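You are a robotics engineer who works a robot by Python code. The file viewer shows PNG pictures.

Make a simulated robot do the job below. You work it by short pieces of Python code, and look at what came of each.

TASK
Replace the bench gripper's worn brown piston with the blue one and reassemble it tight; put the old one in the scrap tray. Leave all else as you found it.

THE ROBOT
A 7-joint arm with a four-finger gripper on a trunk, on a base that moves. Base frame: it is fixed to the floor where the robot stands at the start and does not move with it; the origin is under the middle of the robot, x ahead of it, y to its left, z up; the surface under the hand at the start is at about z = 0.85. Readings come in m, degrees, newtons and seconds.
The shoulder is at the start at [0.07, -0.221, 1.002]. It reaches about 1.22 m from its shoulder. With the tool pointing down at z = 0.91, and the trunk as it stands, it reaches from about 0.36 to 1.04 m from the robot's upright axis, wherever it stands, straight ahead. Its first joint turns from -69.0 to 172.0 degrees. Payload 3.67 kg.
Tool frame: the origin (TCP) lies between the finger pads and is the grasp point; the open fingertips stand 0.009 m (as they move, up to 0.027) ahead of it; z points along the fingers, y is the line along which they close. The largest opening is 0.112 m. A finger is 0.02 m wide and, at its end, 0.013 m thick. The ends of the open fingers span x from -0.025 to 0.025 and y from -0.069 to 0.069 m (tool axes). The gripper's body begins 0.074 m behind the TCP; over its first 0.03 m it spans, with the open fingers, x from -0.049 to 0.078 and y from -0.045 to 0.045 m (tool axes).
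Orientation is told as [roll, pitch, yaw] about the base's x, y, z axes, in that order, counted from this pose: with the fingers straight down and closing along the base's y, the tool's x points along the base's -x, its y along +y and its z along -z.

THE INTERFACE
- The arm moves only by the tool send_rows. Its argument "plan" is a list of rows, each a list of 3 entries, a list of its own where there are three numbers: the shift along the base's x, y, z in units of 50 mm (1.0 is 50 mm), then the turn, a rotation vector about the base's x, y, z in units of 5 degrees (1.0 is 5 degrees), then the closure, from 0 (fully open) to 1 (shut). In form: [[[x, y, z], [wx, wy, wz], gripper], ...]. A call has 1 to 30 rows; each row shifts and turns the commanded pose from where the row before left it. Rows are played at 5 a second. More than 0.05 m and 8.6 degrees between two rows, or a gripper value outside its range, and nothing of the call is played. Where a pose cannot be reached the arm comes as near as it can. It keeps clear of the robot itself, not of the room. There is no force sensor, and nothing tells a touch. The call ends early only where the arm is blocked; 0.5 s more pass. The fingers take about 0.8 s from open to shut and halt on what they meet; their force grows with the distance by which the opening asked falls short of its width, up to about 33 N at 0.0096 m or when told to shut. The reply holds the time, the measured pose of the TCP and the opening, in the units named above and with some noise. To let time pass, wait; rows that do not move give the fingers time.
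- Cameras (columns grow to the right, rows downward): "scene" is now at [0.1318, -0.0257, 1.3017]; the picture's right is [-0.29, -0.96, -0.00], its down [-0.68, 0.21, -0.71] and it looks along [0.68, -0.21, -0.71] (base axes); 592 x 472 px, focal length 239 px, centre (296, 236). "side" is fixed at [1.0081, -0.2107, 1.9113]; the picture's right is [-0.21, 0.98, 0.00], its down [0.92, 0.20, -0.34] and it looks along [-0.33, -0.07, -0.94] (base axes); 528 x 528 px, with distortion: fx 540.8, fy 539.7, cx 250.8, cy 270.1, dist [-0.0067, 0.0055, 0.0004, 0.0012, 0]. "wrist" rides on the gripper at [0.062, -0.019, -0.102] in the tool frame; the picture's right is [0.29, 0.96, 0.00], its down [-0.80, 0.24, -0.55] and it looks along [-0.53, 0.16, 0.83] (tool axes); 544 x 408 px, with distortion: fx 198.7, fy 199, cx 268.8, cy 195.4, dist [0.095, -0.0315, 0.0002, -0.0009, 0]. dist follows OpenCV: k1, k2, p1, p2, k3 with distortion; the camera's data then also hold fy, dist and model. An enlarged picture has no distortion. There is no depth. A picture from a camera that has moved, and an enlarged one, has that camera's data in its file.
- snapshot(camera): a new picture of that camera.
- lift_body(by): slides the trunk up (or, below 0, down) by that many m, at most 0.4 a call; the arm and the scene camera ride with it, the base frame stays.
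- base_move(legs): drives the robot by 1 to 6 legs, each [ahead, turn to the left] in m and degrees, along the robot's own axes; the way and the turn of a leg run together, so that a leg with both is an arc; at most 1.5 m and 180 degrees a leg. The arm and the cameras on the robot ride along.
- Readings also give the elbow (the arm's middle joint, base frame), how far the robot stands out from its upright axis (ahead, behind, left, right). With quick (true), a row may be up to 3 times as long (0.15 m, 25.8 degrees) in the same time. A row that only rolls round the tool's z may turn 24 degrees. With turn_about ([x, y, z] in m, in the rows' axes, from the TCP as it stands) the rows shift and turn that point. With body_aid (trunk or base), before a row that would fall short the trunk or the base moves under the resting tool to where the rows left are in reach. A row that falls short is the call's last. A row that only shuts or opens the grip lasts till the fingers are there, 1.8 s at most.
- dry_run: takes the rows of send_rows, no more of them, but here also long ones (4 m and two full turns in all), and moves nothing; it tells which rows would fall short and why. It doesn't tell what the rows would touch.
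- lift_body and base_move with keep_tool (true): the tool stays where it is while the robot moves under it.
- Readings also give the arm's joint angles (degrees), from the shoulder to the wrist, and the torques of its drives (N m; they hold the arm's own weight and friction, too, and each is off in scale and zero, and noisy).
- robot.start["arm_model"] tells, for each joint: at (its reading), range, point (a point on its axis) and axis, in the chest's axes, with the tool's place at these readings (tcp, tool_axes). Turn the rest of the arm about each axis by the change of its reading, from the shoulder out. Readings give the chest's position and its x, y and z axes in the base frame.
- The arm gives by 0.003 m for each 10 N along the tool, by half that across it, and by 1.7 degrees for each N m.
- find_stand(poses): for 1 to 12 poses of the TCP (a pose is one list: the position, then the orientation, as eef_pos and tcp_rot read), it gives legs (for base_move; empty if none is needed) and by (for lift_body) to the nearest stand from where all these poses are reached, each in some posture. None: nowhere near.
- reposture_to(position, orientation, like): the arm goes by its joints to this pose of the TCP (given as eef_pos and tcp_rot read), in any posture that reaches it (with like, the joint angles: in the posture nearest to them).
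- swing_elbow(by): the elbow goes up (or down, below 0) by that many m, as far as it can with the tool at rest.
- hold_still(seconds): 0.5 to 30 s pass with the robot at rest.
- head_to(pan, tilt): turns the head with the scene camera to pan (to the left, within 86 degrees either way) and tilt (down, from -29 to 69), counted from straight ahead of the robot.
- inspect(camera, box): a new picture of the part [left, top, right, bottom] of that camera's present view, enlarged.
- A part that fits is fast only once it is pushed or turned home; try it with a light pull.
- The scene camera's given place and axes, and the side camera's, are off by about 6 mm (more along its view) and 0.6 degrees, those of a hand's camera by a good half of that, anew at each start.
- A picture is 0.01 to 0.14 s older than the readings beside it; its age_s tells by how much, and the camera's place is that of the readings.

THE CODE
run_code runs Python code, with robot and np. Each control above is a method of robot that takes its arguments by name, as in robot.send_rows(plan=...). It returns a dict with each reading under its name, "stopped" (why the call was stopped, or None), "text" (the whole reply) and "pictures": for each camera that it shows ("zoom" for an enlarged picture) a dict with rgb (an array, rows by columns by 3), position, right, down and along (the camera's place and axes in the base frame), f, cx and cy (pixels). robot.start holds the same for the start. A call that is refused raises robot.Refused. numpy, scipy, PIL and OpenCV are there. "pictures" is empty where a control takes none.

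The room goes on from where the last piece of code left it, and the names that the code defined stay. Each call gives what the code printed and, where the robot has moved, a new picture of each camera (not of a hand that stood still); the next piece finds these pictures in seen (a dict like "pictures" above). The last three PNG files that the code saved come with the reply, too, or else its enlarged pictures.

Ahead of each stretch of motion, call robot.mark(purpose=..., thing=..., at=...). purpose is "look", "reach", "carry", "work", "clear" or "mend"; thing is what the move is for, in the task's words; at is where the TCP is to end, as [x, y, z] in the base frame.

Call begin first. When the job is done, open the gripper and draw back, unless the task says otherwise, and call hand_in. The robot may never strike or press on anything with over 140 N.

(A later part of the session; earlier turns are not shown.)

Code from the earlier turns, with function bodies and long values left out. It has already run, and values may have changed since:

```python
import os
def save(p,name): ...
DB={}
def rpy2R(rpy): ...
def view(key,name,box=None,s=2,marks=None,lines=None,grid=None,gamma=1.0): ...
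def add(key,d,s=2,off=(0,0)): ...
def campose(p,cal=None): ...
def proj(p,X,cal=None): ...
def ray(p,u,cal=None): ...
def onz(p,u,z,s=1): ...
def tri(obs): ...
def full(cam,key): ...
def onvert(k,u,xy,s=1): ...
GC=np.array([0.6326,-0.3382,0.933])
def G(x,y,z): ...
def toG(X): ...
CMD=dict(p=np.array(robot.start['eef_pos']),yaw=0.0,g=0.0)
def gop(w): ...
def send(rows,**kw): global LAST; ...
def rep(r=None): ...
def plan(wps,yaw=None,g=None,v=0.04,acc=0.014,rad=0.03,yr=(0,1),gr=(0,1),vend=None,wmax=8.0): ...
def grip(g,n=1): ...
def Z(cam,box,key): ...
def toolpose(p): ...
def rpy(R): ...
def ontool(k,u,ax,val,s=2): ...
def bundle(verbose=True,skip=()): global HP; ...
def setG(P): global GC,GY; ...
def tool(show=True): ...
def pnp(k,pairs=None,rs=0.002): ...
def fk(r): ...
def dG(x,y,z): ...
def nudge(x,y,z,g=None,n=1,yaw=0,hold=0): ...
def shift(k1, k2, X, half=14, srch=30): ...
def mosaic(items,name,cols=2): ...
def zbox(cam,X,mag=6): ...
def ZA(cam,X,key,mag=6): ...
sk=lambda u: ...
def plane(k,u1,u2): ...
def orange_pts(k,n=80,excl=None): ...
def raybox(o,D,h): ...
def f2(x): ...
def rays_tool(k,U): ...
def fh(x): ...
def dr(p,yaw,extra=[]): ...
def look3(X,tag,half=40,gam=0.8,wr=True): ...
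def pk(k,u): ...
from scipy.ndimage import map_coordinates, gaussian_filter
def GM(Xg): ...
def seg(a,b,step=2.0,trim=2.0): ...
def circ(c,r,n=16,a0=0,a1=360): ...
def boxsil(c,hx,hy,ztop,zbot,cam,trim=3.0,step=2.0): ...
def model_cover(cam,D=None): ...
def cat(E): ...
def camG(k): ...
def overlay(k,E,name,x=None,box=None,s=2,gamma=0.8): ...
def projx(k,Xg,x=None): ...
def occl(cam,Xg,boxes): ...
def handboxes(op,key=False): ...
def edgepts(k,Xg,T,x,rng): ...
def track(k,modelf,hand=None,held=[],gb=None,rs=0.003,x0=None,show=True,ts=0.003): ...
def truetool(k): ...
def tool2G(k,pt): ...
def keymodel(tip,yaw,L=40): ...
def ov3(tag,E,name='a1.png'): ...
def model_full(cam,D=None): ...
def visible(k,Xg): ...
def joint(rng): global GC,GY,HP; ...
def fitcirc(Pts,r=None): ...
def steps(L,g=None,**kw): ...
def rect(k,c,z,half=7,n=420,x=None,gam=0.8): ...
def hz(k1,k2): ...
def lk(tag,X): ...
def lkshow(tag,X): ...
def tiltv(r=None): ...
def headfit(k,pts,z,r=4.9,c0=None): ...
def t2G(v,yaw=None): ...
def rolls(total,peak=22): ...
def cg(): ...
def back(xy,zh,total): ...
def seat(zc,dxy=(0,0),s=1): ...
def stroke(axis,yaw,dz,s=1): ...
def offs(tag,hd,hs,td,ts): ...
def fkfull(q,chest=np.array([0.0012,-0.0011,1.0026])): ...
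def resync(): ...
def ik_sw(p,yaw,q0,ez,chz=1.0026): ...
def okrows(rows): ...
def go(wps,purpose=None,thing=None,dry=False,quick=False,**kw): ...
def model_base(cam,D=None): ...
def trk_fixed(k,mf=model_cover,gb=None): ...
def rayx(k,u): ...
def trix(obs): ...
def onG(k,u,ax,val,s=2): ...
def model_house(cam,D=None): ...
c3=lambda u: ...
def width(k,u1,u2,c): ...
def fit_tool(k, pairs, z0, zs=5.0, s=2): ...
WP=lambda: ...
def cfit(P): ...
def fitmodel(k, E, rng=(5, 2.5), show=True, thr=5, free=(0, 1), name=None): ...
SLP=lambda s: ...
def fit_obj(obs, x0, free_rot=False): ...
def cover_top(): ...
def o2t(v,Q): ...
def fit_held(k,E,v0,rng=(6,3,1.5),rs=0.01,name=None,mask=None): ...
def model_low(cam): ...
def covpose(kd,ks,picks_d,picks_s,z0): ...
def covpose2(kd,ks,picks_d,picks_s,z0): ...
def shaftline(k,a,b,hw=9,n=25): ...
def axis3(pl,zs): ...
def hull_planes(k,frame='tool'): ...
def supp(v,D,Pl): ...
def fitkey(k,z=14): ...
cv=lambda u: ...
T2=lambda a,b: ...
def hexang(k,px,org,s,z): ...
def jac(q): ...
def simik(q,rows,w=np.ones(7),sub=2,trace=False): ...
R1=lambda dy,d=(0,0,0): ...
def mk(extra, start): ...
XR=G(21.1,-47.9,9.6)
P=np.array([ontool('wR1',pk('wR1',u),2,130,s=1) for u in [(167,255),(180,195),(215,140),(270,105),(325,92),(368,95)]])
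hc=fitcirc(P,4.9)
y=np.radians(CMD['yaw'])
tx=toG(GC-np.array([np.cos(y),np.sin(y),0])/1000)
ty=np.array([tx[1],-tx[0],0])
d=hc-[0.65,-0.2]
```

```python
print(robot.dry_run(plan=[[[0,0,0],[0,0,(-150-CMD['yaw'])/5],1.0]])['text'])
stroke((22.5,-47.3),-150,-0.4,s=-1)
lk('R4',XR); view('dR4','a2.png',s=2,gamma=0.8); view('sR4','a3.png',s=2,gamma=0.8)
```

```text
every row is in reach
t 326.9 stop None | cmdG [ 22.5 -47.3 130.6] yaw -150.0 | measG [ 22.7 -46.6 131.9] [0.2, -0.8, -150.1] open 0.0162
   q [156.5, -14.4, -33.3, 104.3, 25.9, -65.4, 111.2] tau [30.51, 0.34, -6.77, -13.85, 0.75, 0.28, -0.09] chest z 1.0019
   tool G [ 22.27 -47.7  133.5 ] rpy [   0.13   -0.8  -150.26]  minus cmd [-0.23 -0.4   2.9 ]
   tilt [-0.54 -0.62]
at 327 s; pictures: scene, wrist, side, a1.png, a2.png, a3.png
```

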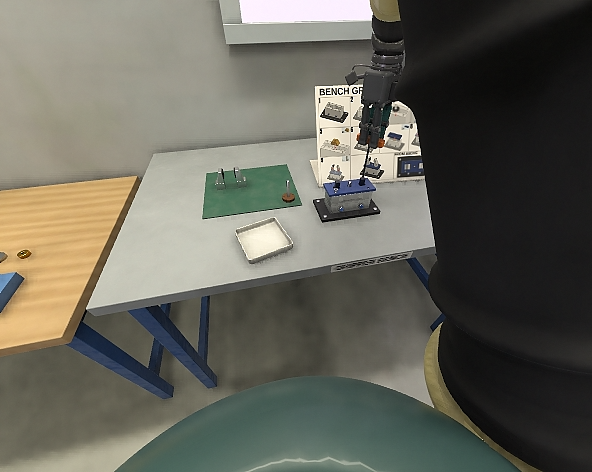

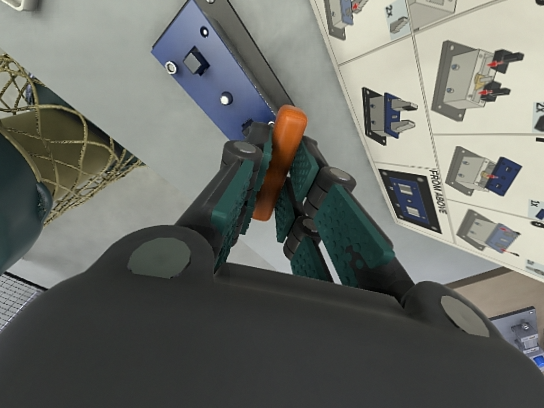

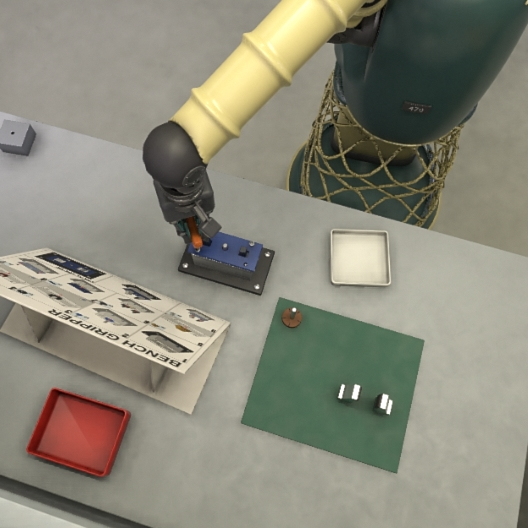

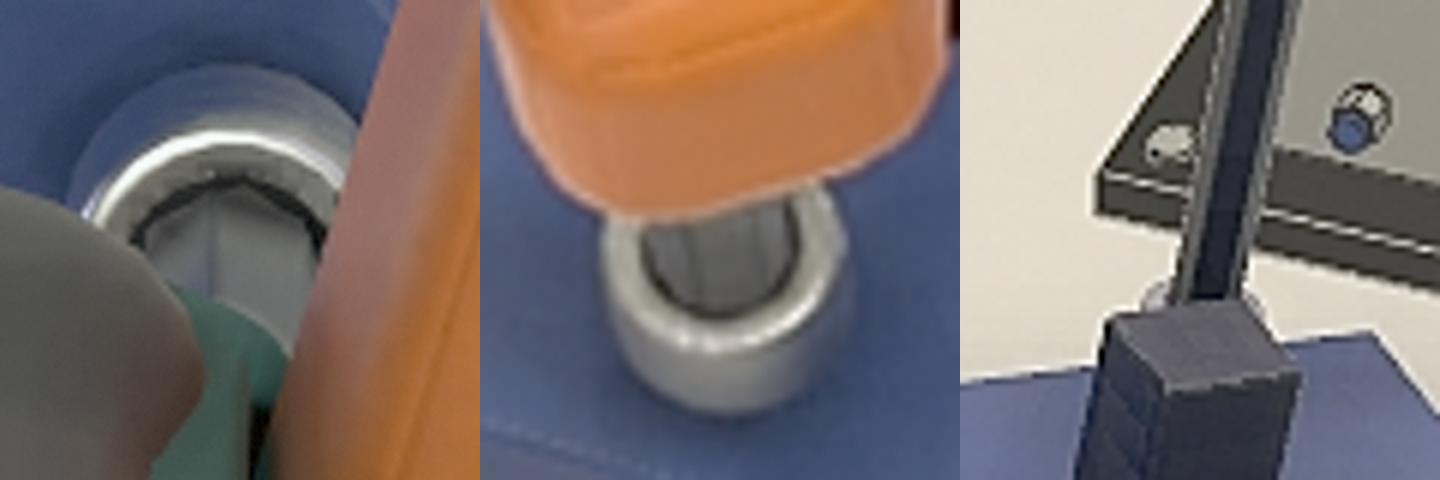

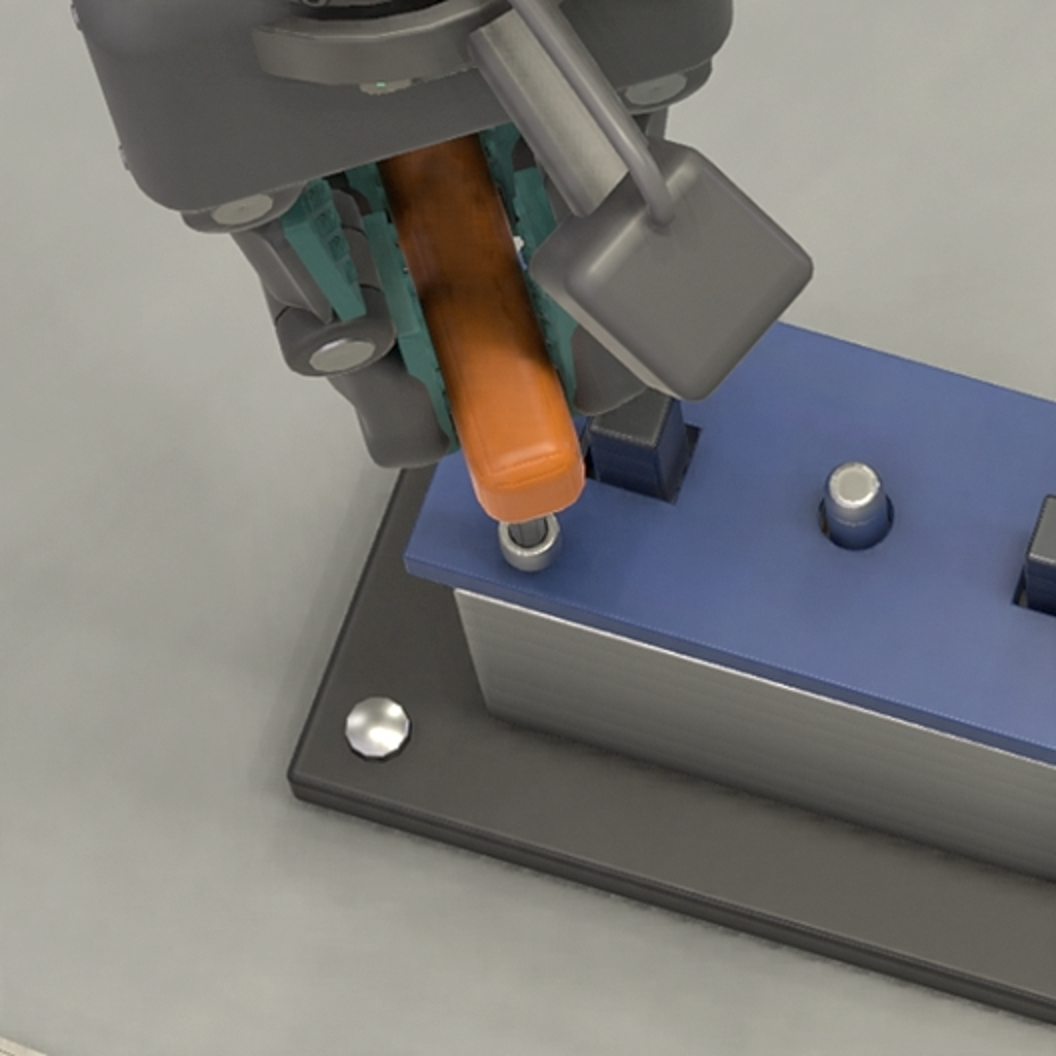

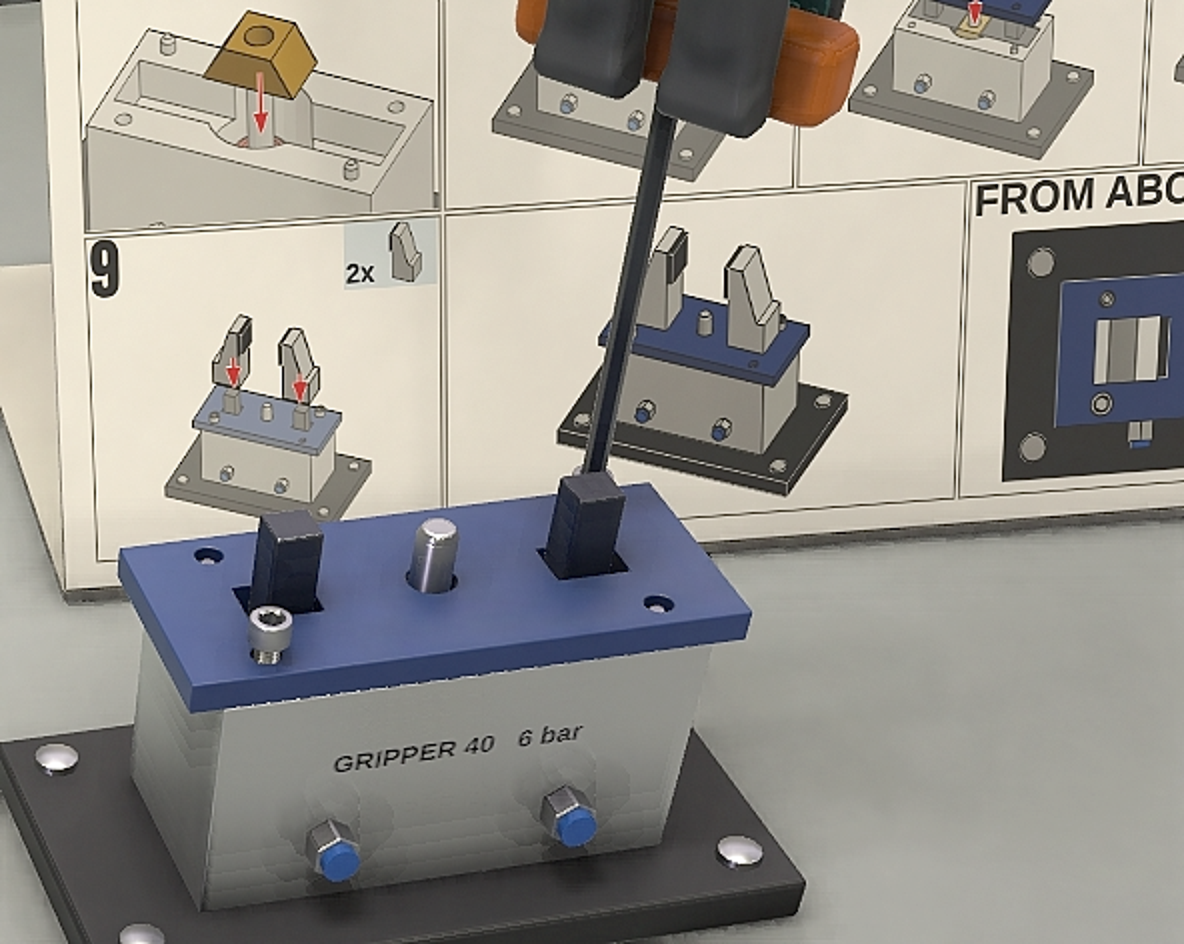

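```python
def back2(xy,zh,total):
    c=cg(); d=np.array(xy)-c[:2]; up=zh+1.5-c[2]; s=np.sign(total)
    return steps([(0,0,up/2,0),(0,0,up/2,0),(0,0,0,0)]+rolls(total-s*12,23)+[(d[0]/2,d[1]/2,0,s*8),(d[0]/2,d[1]/2,-1.5,s*4),(0,0,0,0)])
back2((20.6,-48.3),135.8,306)
lk('R5',XR)
```

```text
t 331.5 stop None | cmdG [ 20.6 -48.3 135.8] yaw 156.0 | measG [ 22.  -48.5 137.6] [-0.1, -0.2, 155.8] open 0.0162
   q [159.7, 48.8, 28.9, 104.5, -52.2, -83.2, -125.8] tau [26.31, -25.39, 14.28, -10.2, 0.07, -0.06, -0.03] chest z 1.0017
at 331 s; pictures: scene, wrist, side, a1.png
```

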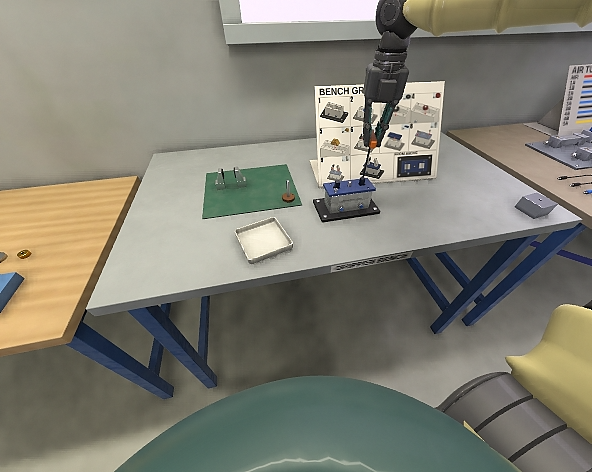

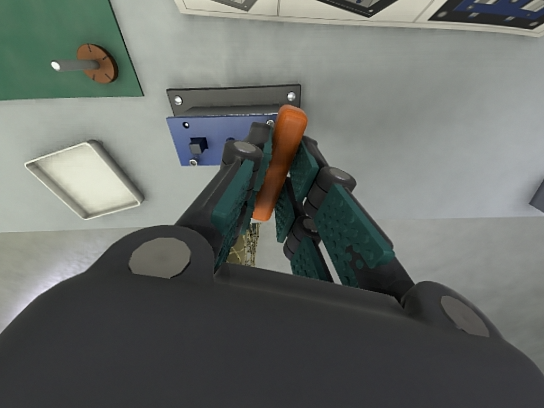

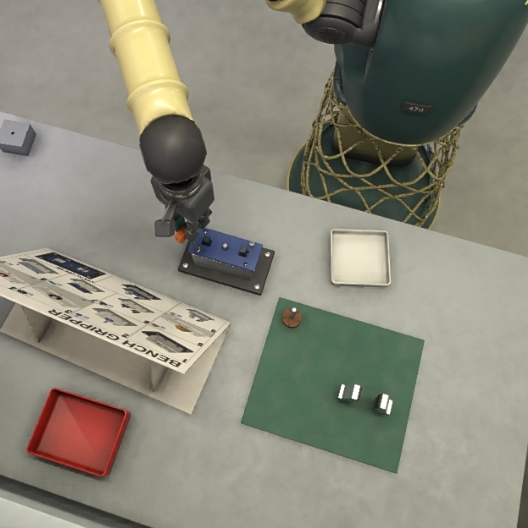

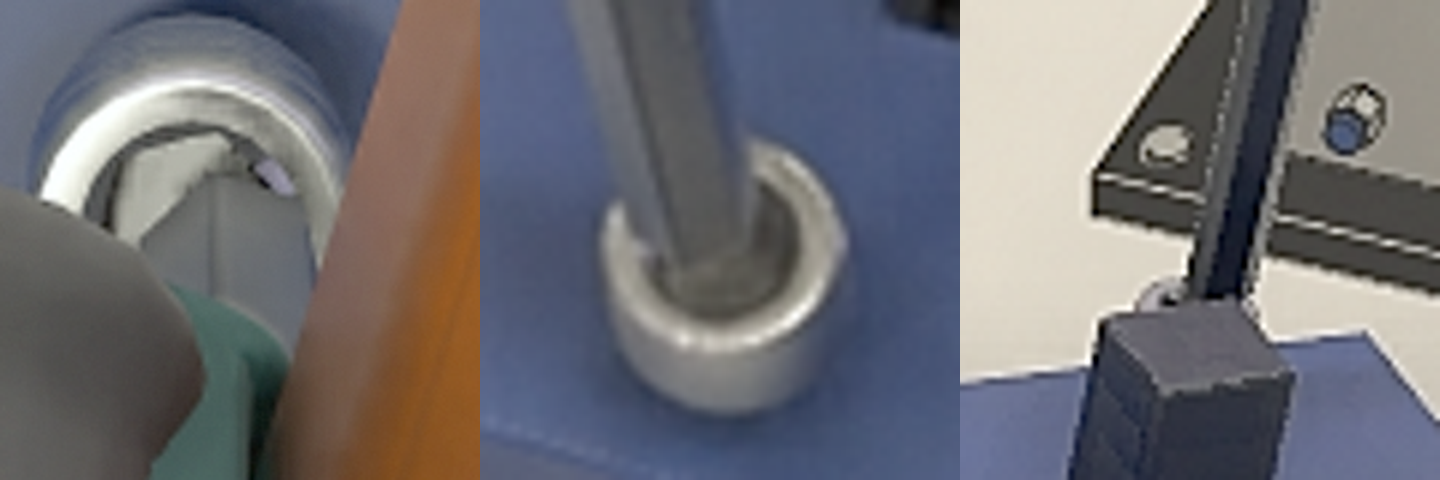

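```python
mv=offs('R5',(724,245),(1197,310),(697,213),(1222,272))
P=np.array([ontool('wR5',pk('wR5',u),2,129,s=1) for u in [(42,197),(62,140),(110,92),(190,70),(270,90),(320,140),(342,190)]]); hc=fitcirc(P,4.9); print('head in tool',hc, cfit(P)[:2])
tc=[np.round(ontool('wR5',pk('wR5',u),2,126,s=1),2) for u in [(213,172),(300,197),(140,243)]]; print(tc)
ks=[k for k in ('wJ','wM','wO0','wP0','wQ','wR','wU','wV0','wW0','wZ') if k in DB]; print(ks,[DB[k]['f'] for k in ks],DB['wR5']['f'])
mosaic([(k,[180,130,360,310],1.6,0.7) for k in ks+['wR2','wR5']],'a1.png',cols=4)
```

```text
head [ 20.8844 -47.8142   8.7916] tip [ 20.8965 -48.9315  11.9968] move [-0.0121  1.1173 -3.2052]
head in tool [ 1.7841 -1.5852] (array([ 2.2751, -1.7411]), np.float64(4.518380247572534))
[array([  4.68,  -1.85, 126.  ]), array([  4.73,   0.76, 126.  ]), array([  2.16,  -3.3 , 126.  ])]
['wJ', 'wM', 'wO0', 'wP0', 'wQ', 'wR', 'wU', 'wV0', 'wW0', 'wZ'] [2845.0, 2845.0, 2845.0, 2845.0, 2845.0, 2845.0, 2845.0, 2845.0, 2845.0, 2845.0] 2845.0
at 331 s; pictures: a1.png
```

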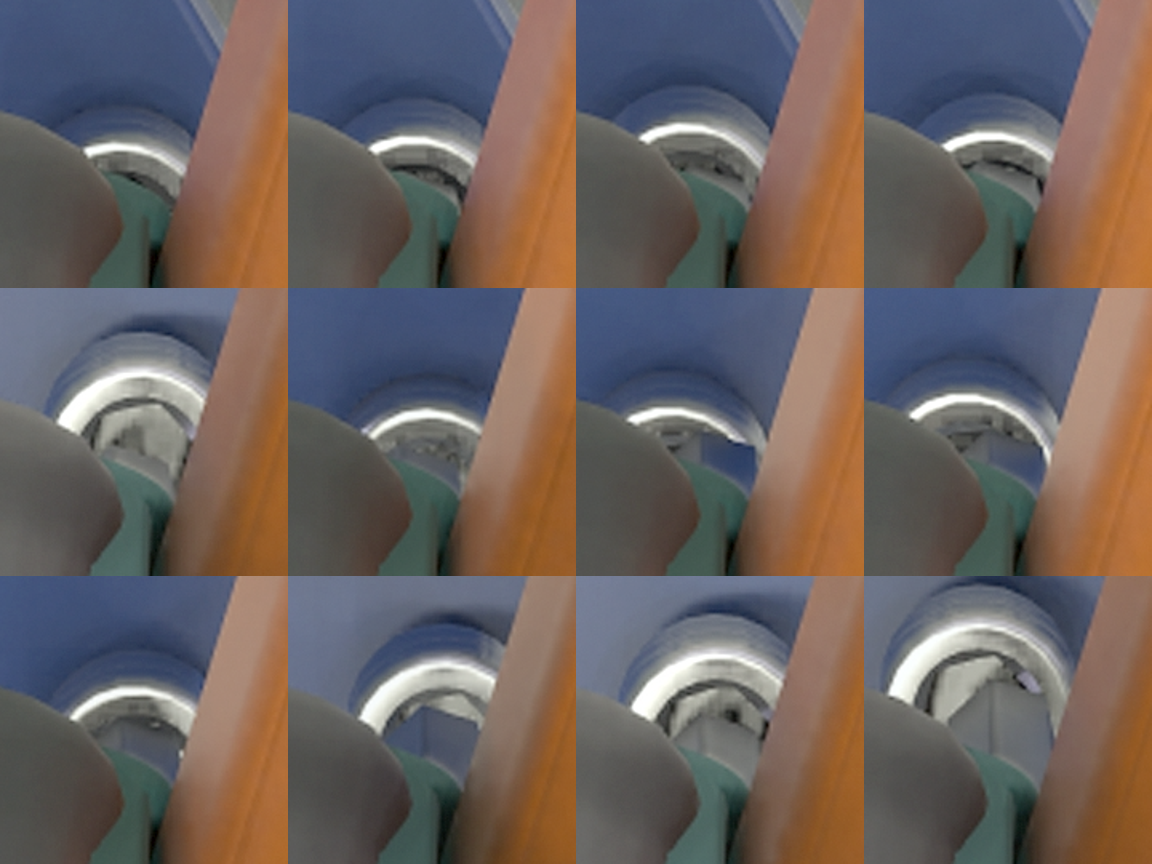

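```python
steps([(0,1.15,-1.0)])
e=seat(130.4,s=-1)
if e<3.2:
    stroke((22.2,-48.0),-150,-0.4,s=-1)
lk('R6',XR)
```

```text
t 331.9 stop None | cmdG [ 20.6 -47.2 134.8] yaw 156.0 | measG [ 21.2 -47.4 136.3] [-0.1, -0.1, 156.2] open 0.0162
   q [159.6, 48.8, 29.0, 104.6, -52.2, -83.1, -126.2] tau [26.45, -25.19, 14.23, -10.52, 0.05, -0.06, -0.08] chest z 1.0017
t 333.6 stop None | cmdG [ 20.6 -47.2 130.4] yaw 141.0 | measG [ 22.7 -47.7 131.8] [0.1, -0.2, 141.3] open 0.0162
   q [160.8, 46.8, 25.8, 104.7, -50.4, -80.9, -112.7] tau [27.15, -24.29, 14.19, -10.75, -0.16, 0.22, 0.0] chest z 1.0017
   tool G [ 21.24 -46.63 131.69] rpy [  0.05  -0.18 141.34]  minus cmd [0.64 0.52 1.29]
   above cmd 0.79 tilt [-0.22  0.03]
t 337.3 stop None | cmdG [ 22.2 -48.  130. ] yaw -150.0 | measG [ 22.8 -47.  132.7] [-0.3, -0.1, -149.7] open 0.0162
   q [157.1, -13.3, -32.5, 104.5, 25.6, -64.8, 110.9] tau [31.48, -0.06, -9.63, -14.69, -0.6, 0.36, -0.01] chest z 1.0021
   tool G [ 22.44 -48.55 132.41] rpy [  -0.35    0.15 -149.7 ]  minus cmd [ 0.24 -0.55  2.41]
   tilt [-0.26  0.19]
at 337 s; pictures: scene, wrist, side, a1.png
```

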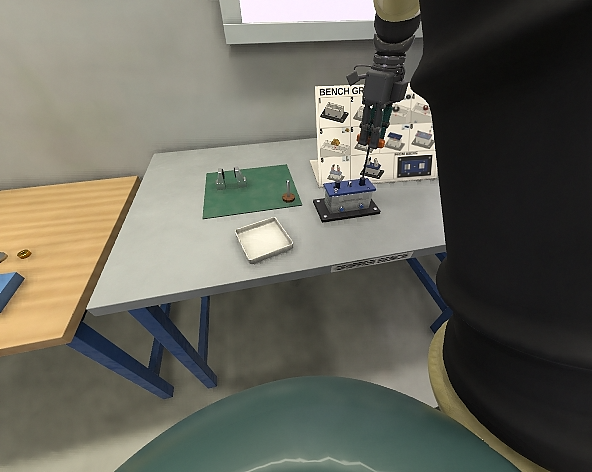

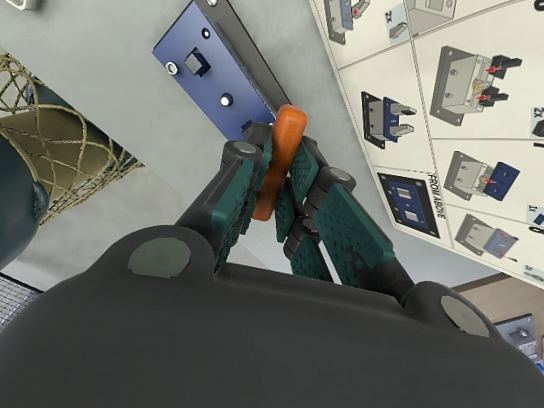

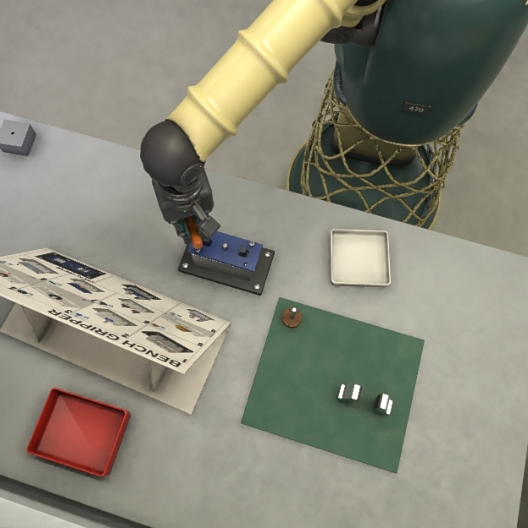

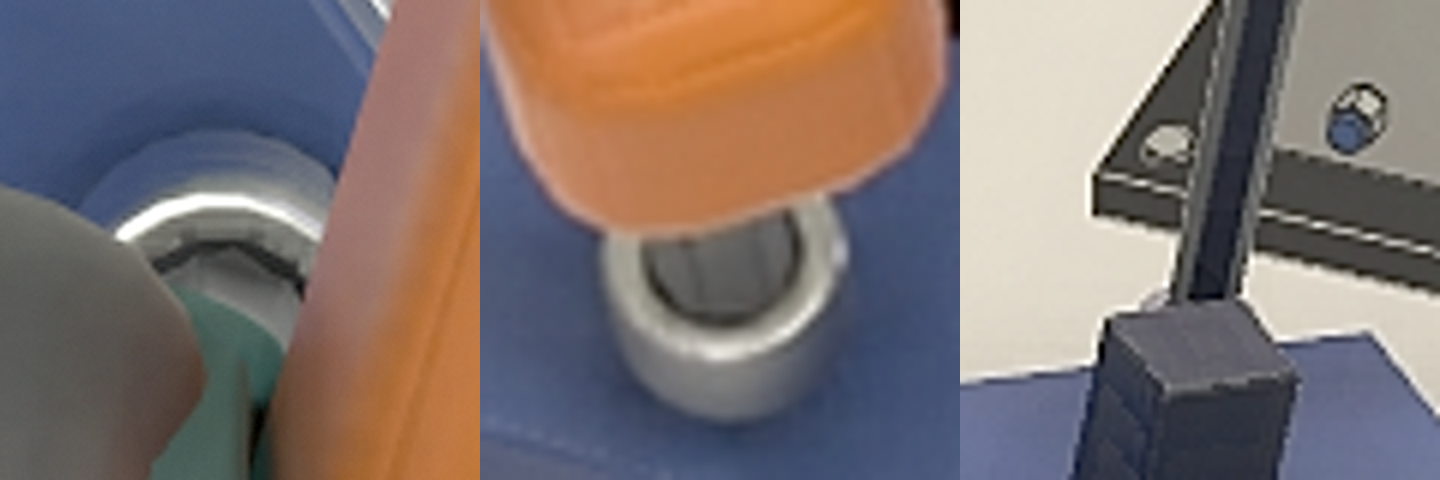

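```python
back2((22.2,-47.3),134.4,306)
lk('R7',XR)
```

```text
t 341.8 stop None | cmdG [ 22.2 -47.3 134.4] yaw 156.0 | measG [ 23.7 -47.9 136.8] [0.0, -0.1, 156.1] open 0.0162
   q [159.2, 48.7, 29.1, 104.3, -52.4, -83.1, -125.9] tau [26.52, -25.42, 14.21, -10.16, 0.02, 0.05, 0.01] chest z 1.0026
at 342 s; pictures: scene, wrist, side, a1.png
```

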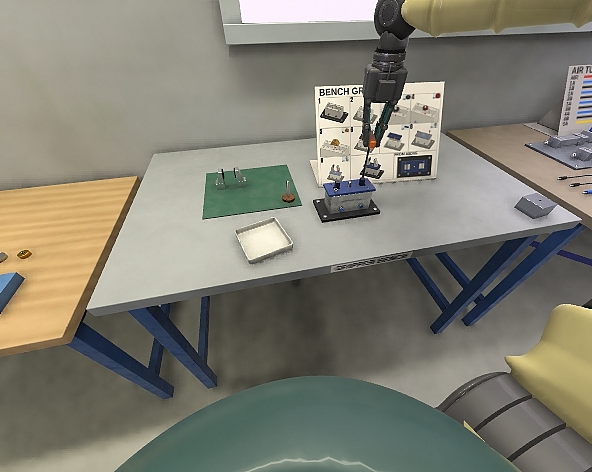

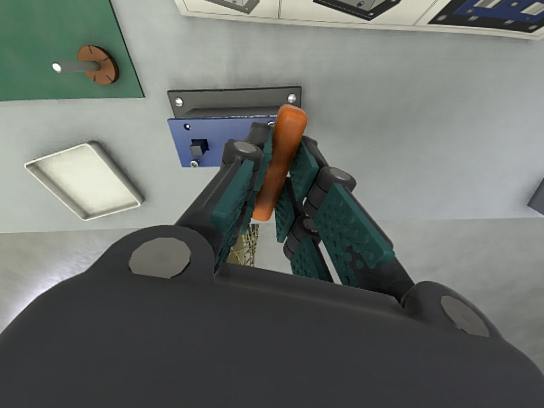

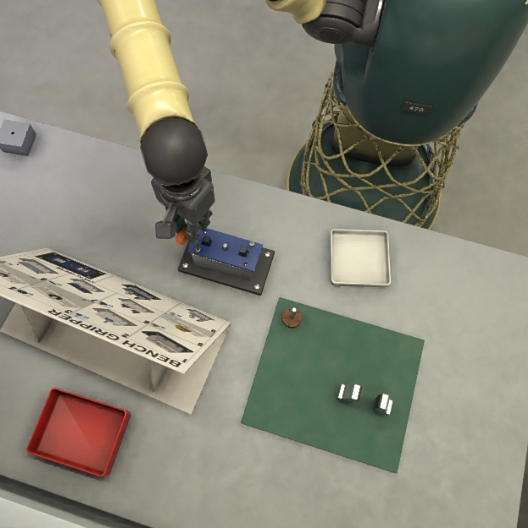

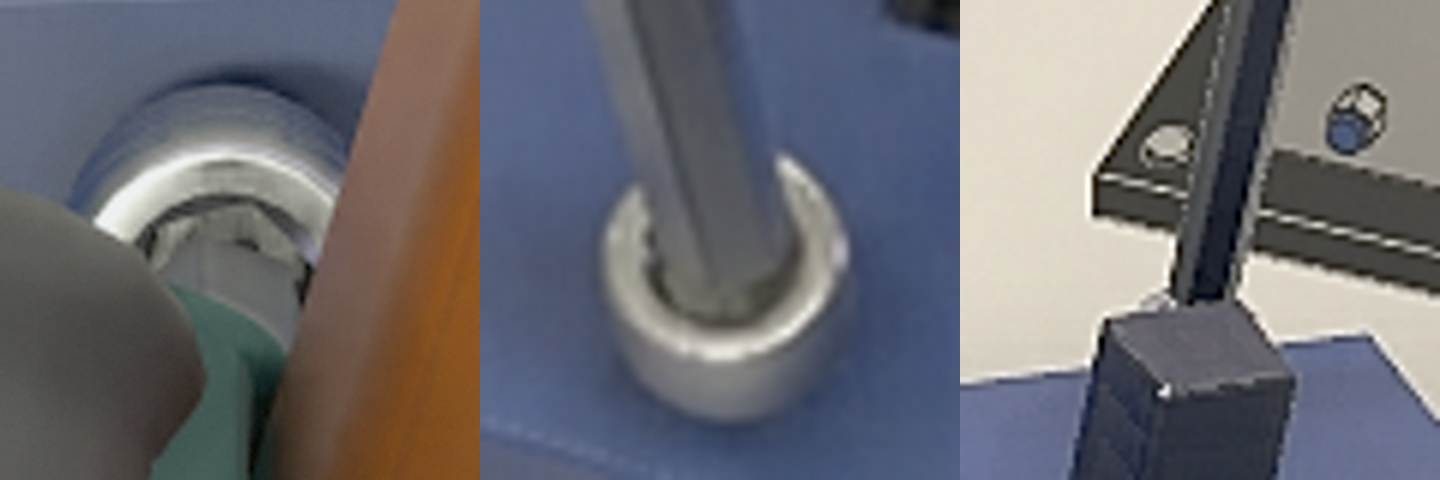

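```python
e=seat(129.5,dxy=(-0.3,0),s=-1)
if e<3.2:
    stroke((22.1,-48.0),-150,-0.4,s=-1)
    lk('R8',XR); os.replace('a1.png','a2.png')
    back2((22.0,-47.3),133.6,306)
lk('R9',XR)
```

```text
t 343.5 stop None | cmdG [ 21.9 -47.3 129.5] yaw 141.0 | measG [ 23.2 -47.7 132.1] [0.1, 0.1, 141.4] open 0.0162
   q [160.6, 47.2, 26.4, 104.8, -51.2, -81.0, -112.3] tau [26.02, -24.17, 13.67, -9.26, 0.37, -0.16, -0.05] chest z 1.002
   tool G [ 19.91 -47.33 132.85] rpy [ -0.02   0.21 141.36]  minus cmd [-1.99 -0.03  3.35]
   above cmd 2.42 tilt [ 0.03 -0.14]
t 347.3 stop None | cmdG [ 22.1 -48.  129.1] yaw -150.0 | measG [ 24.8 -46.9 131.2] [-0.1, -0.2, -149.9] open 0.0162
   q [157.0, -13.5, -32.4, 104.4, 25.4, -64.7, 111.4] tau [30.94, -0.2, -9.16, -13.67, -0.61, 0.65, -0.06] chest z 1.0023
   tool G [ 21.49 -47.86 133.  ] rpy [  -0.2    -0.26 -149.92]  minus cmd [-0.61  0.14  3.9 ]
   tilt [-0.22 -0.03]
t 351.7 stop None | cmdG [ 22.  -47.3 133.6] yaw 156.0 | measG [ 23.8 -47.7 134.6] [0.1, -0.1, 156.4] open 0.0162
   q [159.0, 49.0, 29.3, 104.3, -52.6, -83.2, -126.2] tau [27.14, -24.99, 14.73, -9.75, -0.02, 0.05, 0.0] chest z 1.0023
at 352 s; pictures: scene, wrist, side, a2.png, a1.png
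```

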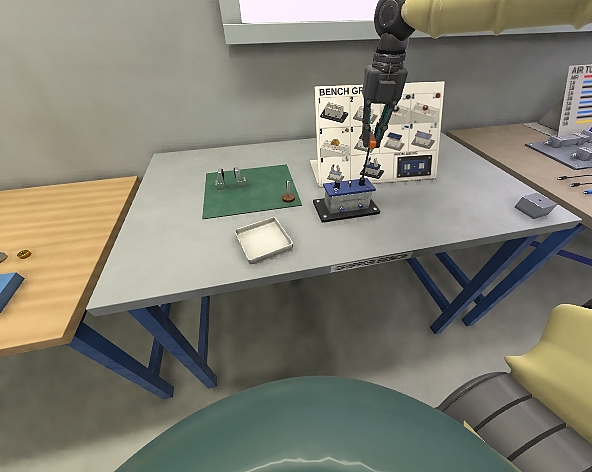

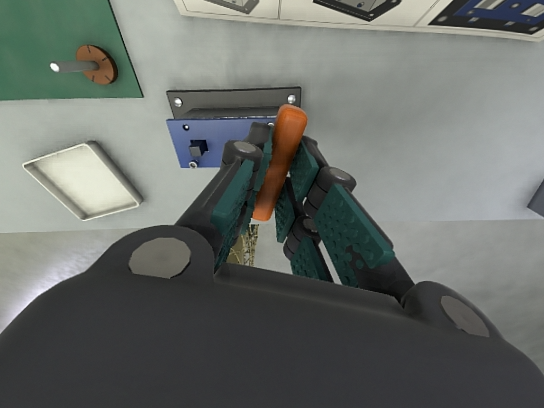

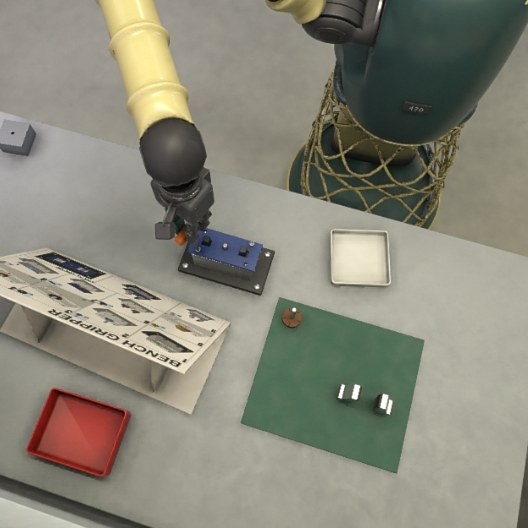

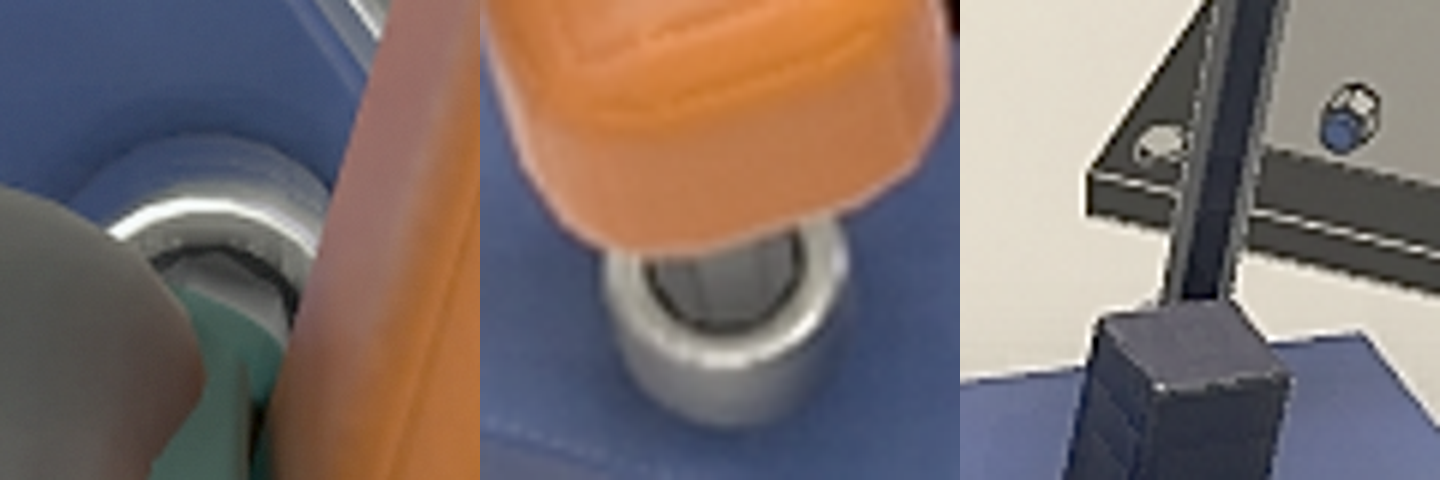

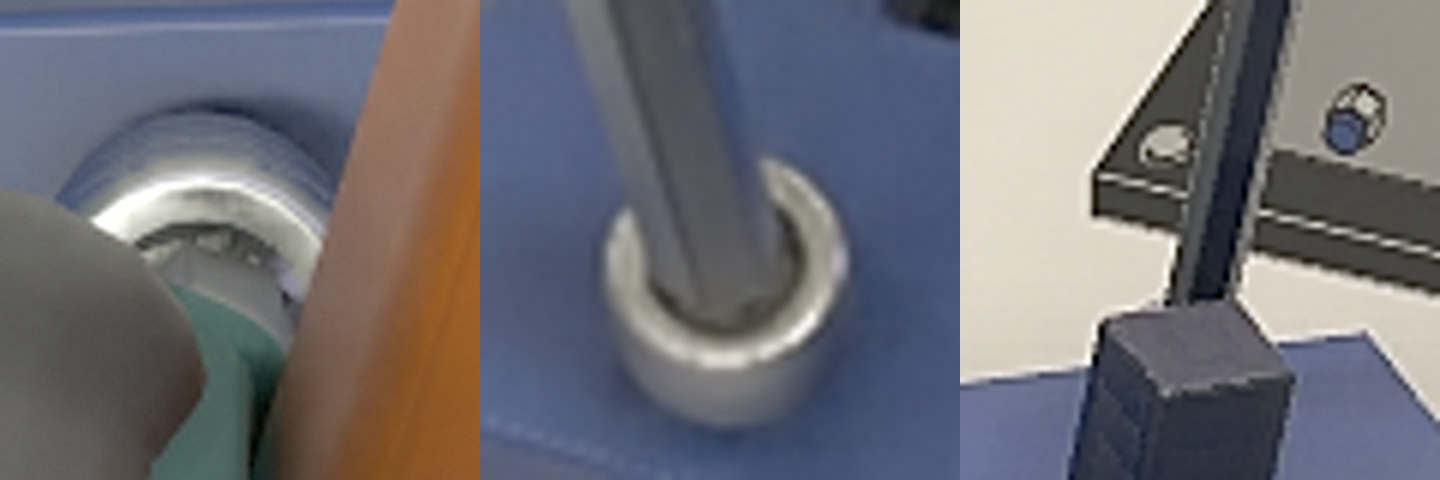

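```python
def headz(k,xy,z0,name=None):
    if DB[k]['cam']=='side': DB[k]['x']=np.zeros(6)
    E=[circ((xy[0],xy[1],z0-5.9),4.9,16,-50,70),circ((xy[0],xy[1],z0),3.05,16,-60,80)]
    d=fitmodel(k,E,rng=(2,1.2),show=False,free=(1,2),name=name); return np.round([xy[1]+d[1],z0+d[2]],2)
for k,z0 in (('dR1',9.5),('dR5',8.7),('dR7',7.9),('dR9',7.0),('dA',5.6),('dB',5.6),('dC',5.6),('dG',6.3),('dL',7.1),('dN',7.9),('dO',8.8),('dP',9.6),('dQ',9.6)):
    print(k,headz(k,(21.0,-47.9),z0))
def crop(k,X,h=25,s=8):
    u=np.round(proj(k,X)).astype(int); return (k,[u[0]-h,u[1]-h,u[0]+h,u[1]+h],s,0.7)
mosaic([crop(k,XR) for k in ('dA','dG','dR9','dR1')],'a1.png',cols=4)
```

```text
dR1 [-48.     9.86]
dR5 [-48.01   8.74]
dR7 [-47.63   7.13]
dR9 [-47.61   6.14]
dA [-47.87   4.49]
dB [-47.84   4.98]
dC [-47.78   4.82]
dG [-47.87   5.83]
dL [-47.76   6.51]
dN [-47.64   7.22]
dO [-48.03   8.85]
dP [-48.45   9.83]
dQ [-47.97   9.74]
at 352 s; pictures: a1.png
```

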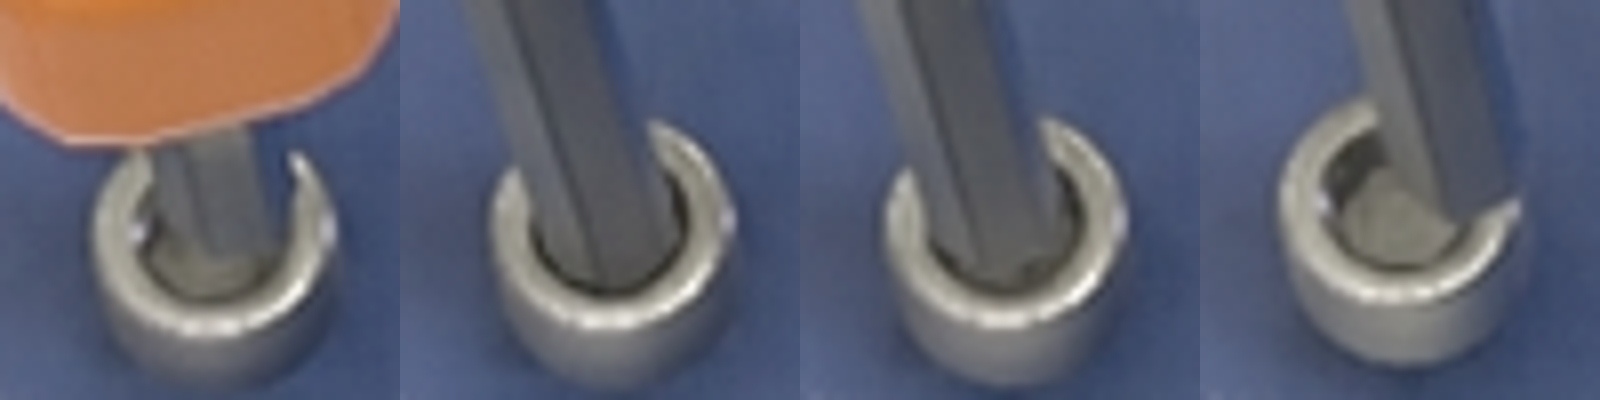

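```python
def patch(k,xy,z,R=6.0,n=61):
    a=np.linspace(-R,R,n); X,Y=np.meshgrid(a,a,indexing='ij'); Q=np.stack([X.ravel()+xy[0],Y.ravel()+xy[1],np.full(X.size,z)],1)
    u=proj(k,GM(Q)); im=np.asarray(DB[k]['rgb']).astype(float)
    return np.stack([map_coordinates(im[...,c],[u[:,1]-0.5,u[:,0]-0.5],order=1) for c in range(3)],-1).reshape(n,n,3),X,Y
def relz(k,ref,xy,zref):
    P0,X,Y=patch(ref,xy,zref); r=np.hypot(X,Y); m=(r>3.3)&(r<5.6)&(X>-0.5); a=P0[m].ravel(); a=(a-a.mean())/a.std(); best=[]
    zs=np.arange(3.5,11,0.05)
    for z in zs:
        b=patch(k,xy,z)[0][m].ravel(); best.append(a@((b-b.mean())/b.std())/len(a))
    i=int(np.argmax(best)); return round(zs[i],2),round(best[i],3)
for k in ('dA','dB','dG','dL','dN','dO','dP','dQ','dR1','dR2','dR5','dR7','dR9'): print(k,relz(k,'dG',(21.0,-47.9),6.6))
```

```text
dA (np.float64(5.8), np.float64(0.964))
dB (np.float64(5.85), np.float64(0.969))
dG (np.float64(6.6), np.float64(1.0))
dL (np.float64(7.45), np.float64(0.981))
dN (np.float64(8.2), np.float64(0.968))
dO (np.float64(9.1), np.float64(0.966))
dP (np.float64(10.55), np.float64(0.822))
dQ (np.float64(9.95), np.float64(0.965))
dR1 (np.float64(9.85), np.float64(0.934))
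dR2 (np.float64(9.8), np.float64(0.949))
dR5 (np.float64(8.9), np.float64(0.948))
dR7 (np.float64(8.15), np.float64(0.974))
dR9 (np.float64(7.25), np.float64(0.975))
at 352 s; pictures: none, as the robot has not moved
```

```python
e=seat(128.9,dxy=(-0.6,0.1),s=-1)
if e<3.2:
    stroke((22.0,-48.0),-150,-0.5,s=-1)
    lk('R10',XR); os.replace('a1.png','a2.png')
    back2((21.6,-47.2),132.8,306)
lk('R11',XR); print(relz('dR11','dG',(21.0,-47.9),6.6))
```

```text
t 353.3 stop None | cmdG [ 21.4 -47.2 128.9] yaw 141.0 | measG [ 22.6 -46.2 131.5] [0.0, 0.3, 141.3] open 0.0162
   q [160.3, 47.4, 26.8, 104.9, -51.6, -81.2, -111.9] tau [27.79, -25.66, 14.77, -10.3, 0.3, 0.06, -0.08] chest z 1.002
   tool G [ 20.11 -46.74 131.2 ] rpy [  0.07   0.37 141.31]  minus cmd [-1.29  0.46  2.3 ]
   above cmd 1.89 tilt [ 0.25 -0.17]
t 357.1 stop None | cmdG [ 22.  -48.  128.4] yaw -150.0 | measG [ 23.5 -47.5 131.2] [0.2, 0.0, -149.6] open 0.0162
   q [158.0, -12.4, -31.0, 104.7, 23.7, -63.6, 112.6] tau [30.77, -0.43, -8.71, -14.42, -0.83, 0.11, 0.01] chest z 1.0022
   tool G [ 20.34 -47.98 131.71] rpy [   0.15   -0.16 -149.58]  minus cmd [-1.66  0.02  3.31]
   tilt [ 0.12 -0.16]
t 361.6 stop None | cmdG [ 21.6 -47.2 132.8] yaw 156.0 | measG [ 22.9 -46.3 137.3] [-0.1, -0.3, 156.2] open 0.0162
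   q [158.5, 49.6, 30.6, 104.3, -53.0, -83.9, -125.6] tau [27.7, -24.92, 14.74, -9.79, -0.09, 0.08, 0.02] chest z 1.0022
(np.float64(6.5), np.float64(0.974))
at 362 s; pictures: scene, wrist, side, a2.png, a1.png
```

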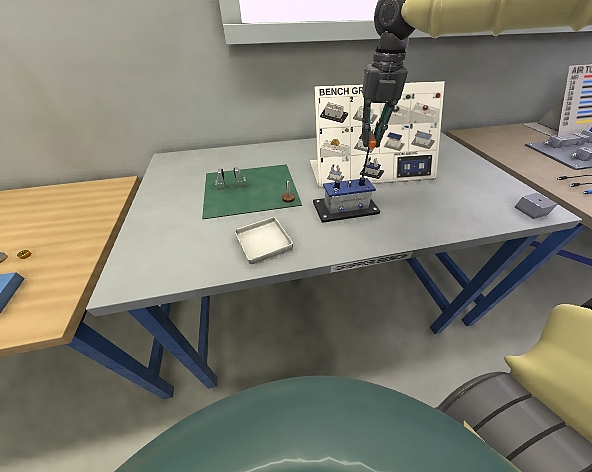

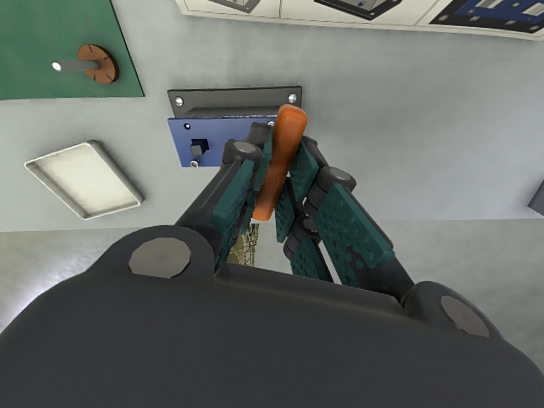

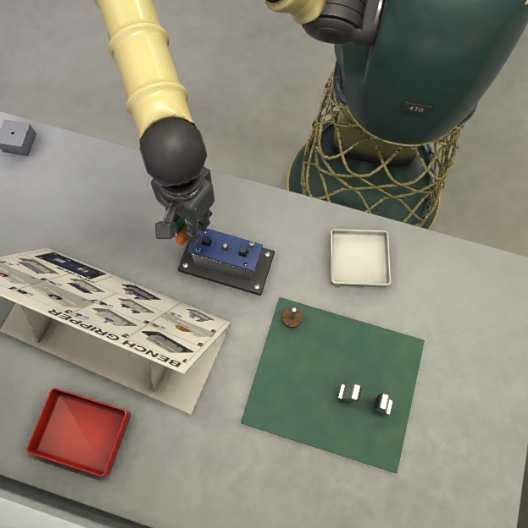

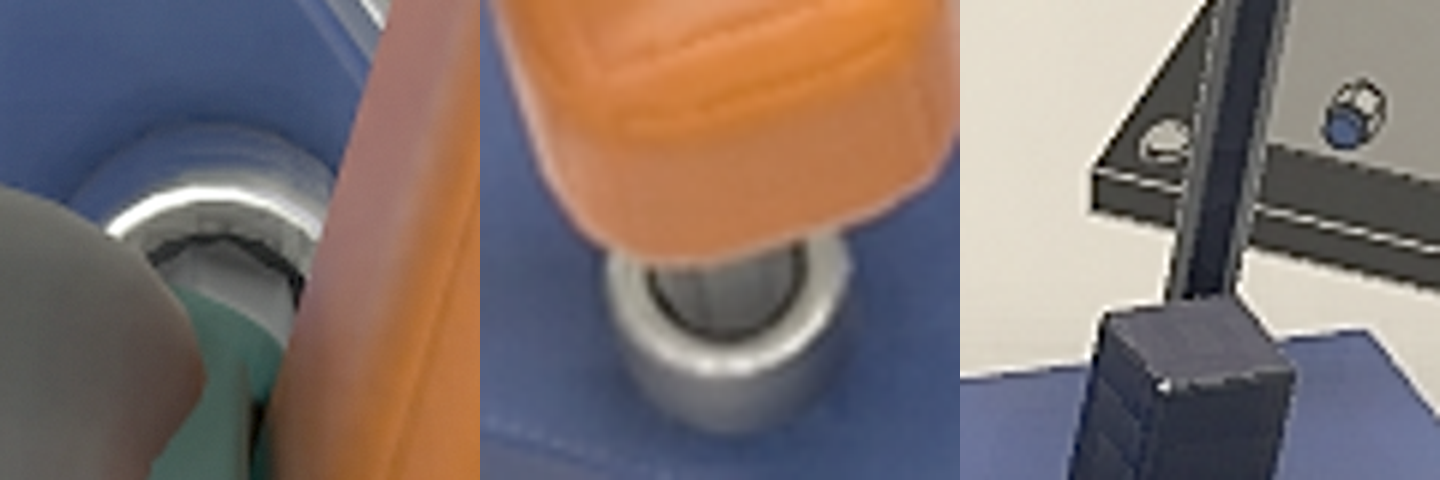

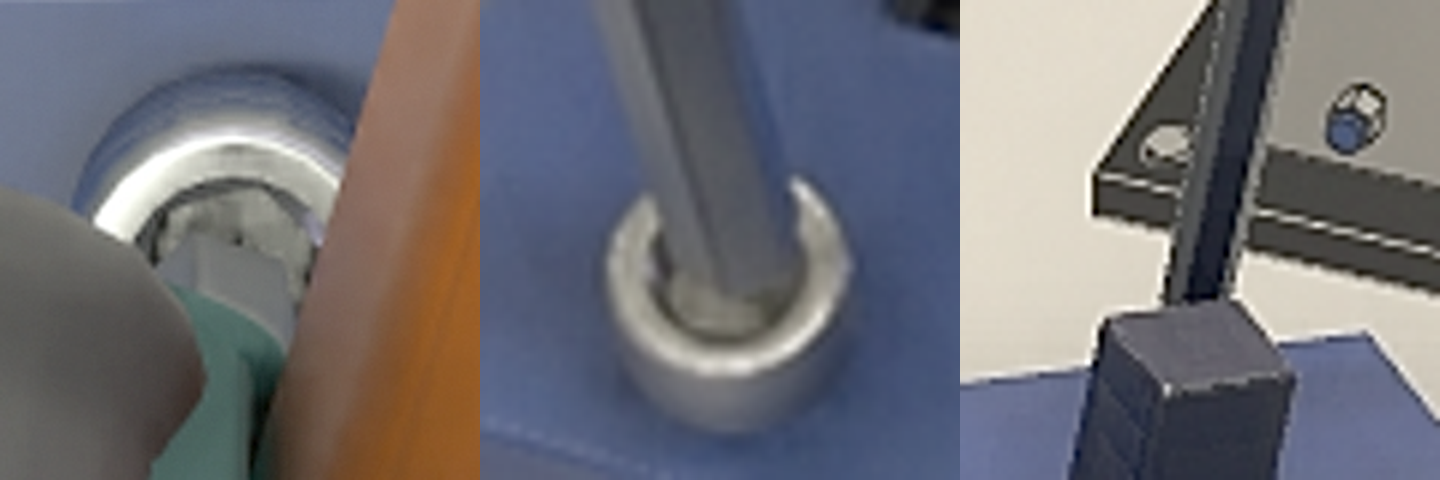

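```python
e=seat(128.1,dxy=(0,-0.4),s=-1)
if e<3.4:
    stroke((22.0,-48.0),-60,-0.5,s=-1)
lk('R12',XR); print(relz('dR12','dG',(21.0,-47.9),6.6))
```

```text
t 363.2 stop None | cmdG [ 21.6 -47.6 128.1] yaw 141.0 | measG [ 21.8 -48.8 129.8] [-0.4, 0.1, 141.3] open 0.0162
   q [160.1, 48.1, 27.3, 105.0, -51.9, -81.3, -111.9] tau [26.66, -25.98, 14.3, -10.08, -0.04, -0.57, -0.08] chest z 1.0022
   tool G [ 19.93 -48.62 129.96] rpy [ -0.34   0.2  141.43]  minus cmd [-1.67 -1.02  1.86]
   above cmd 1.22 tilt [0.3  0.28]
t 366.1 stop None | cmdG [ 22.  -48.  127.6] yaw -60.0 | measG [ 24.3 -46.8 129.8] [-0.1, 0.0, -59.8] open 0.0162
   q [165.8, 7.9, -12.0, 104.8, -5.3, -59.8, 48.9] tau [27.01, -8.57, -0.83, -14.33, -0.71, 0.22, -0.01] chest z 1.0023
   tool G [ 22.72 -48.21 131.07] rpy [ -0.11   0.07 -59.76]  minus cmd [ 0.72 -0.21  3.47]
   tilt [-0.08 -0.06]
(np.float64(5.85), np.float64(0.971))
at 366 s; pictures: scene, wrist, side, a1.png
```

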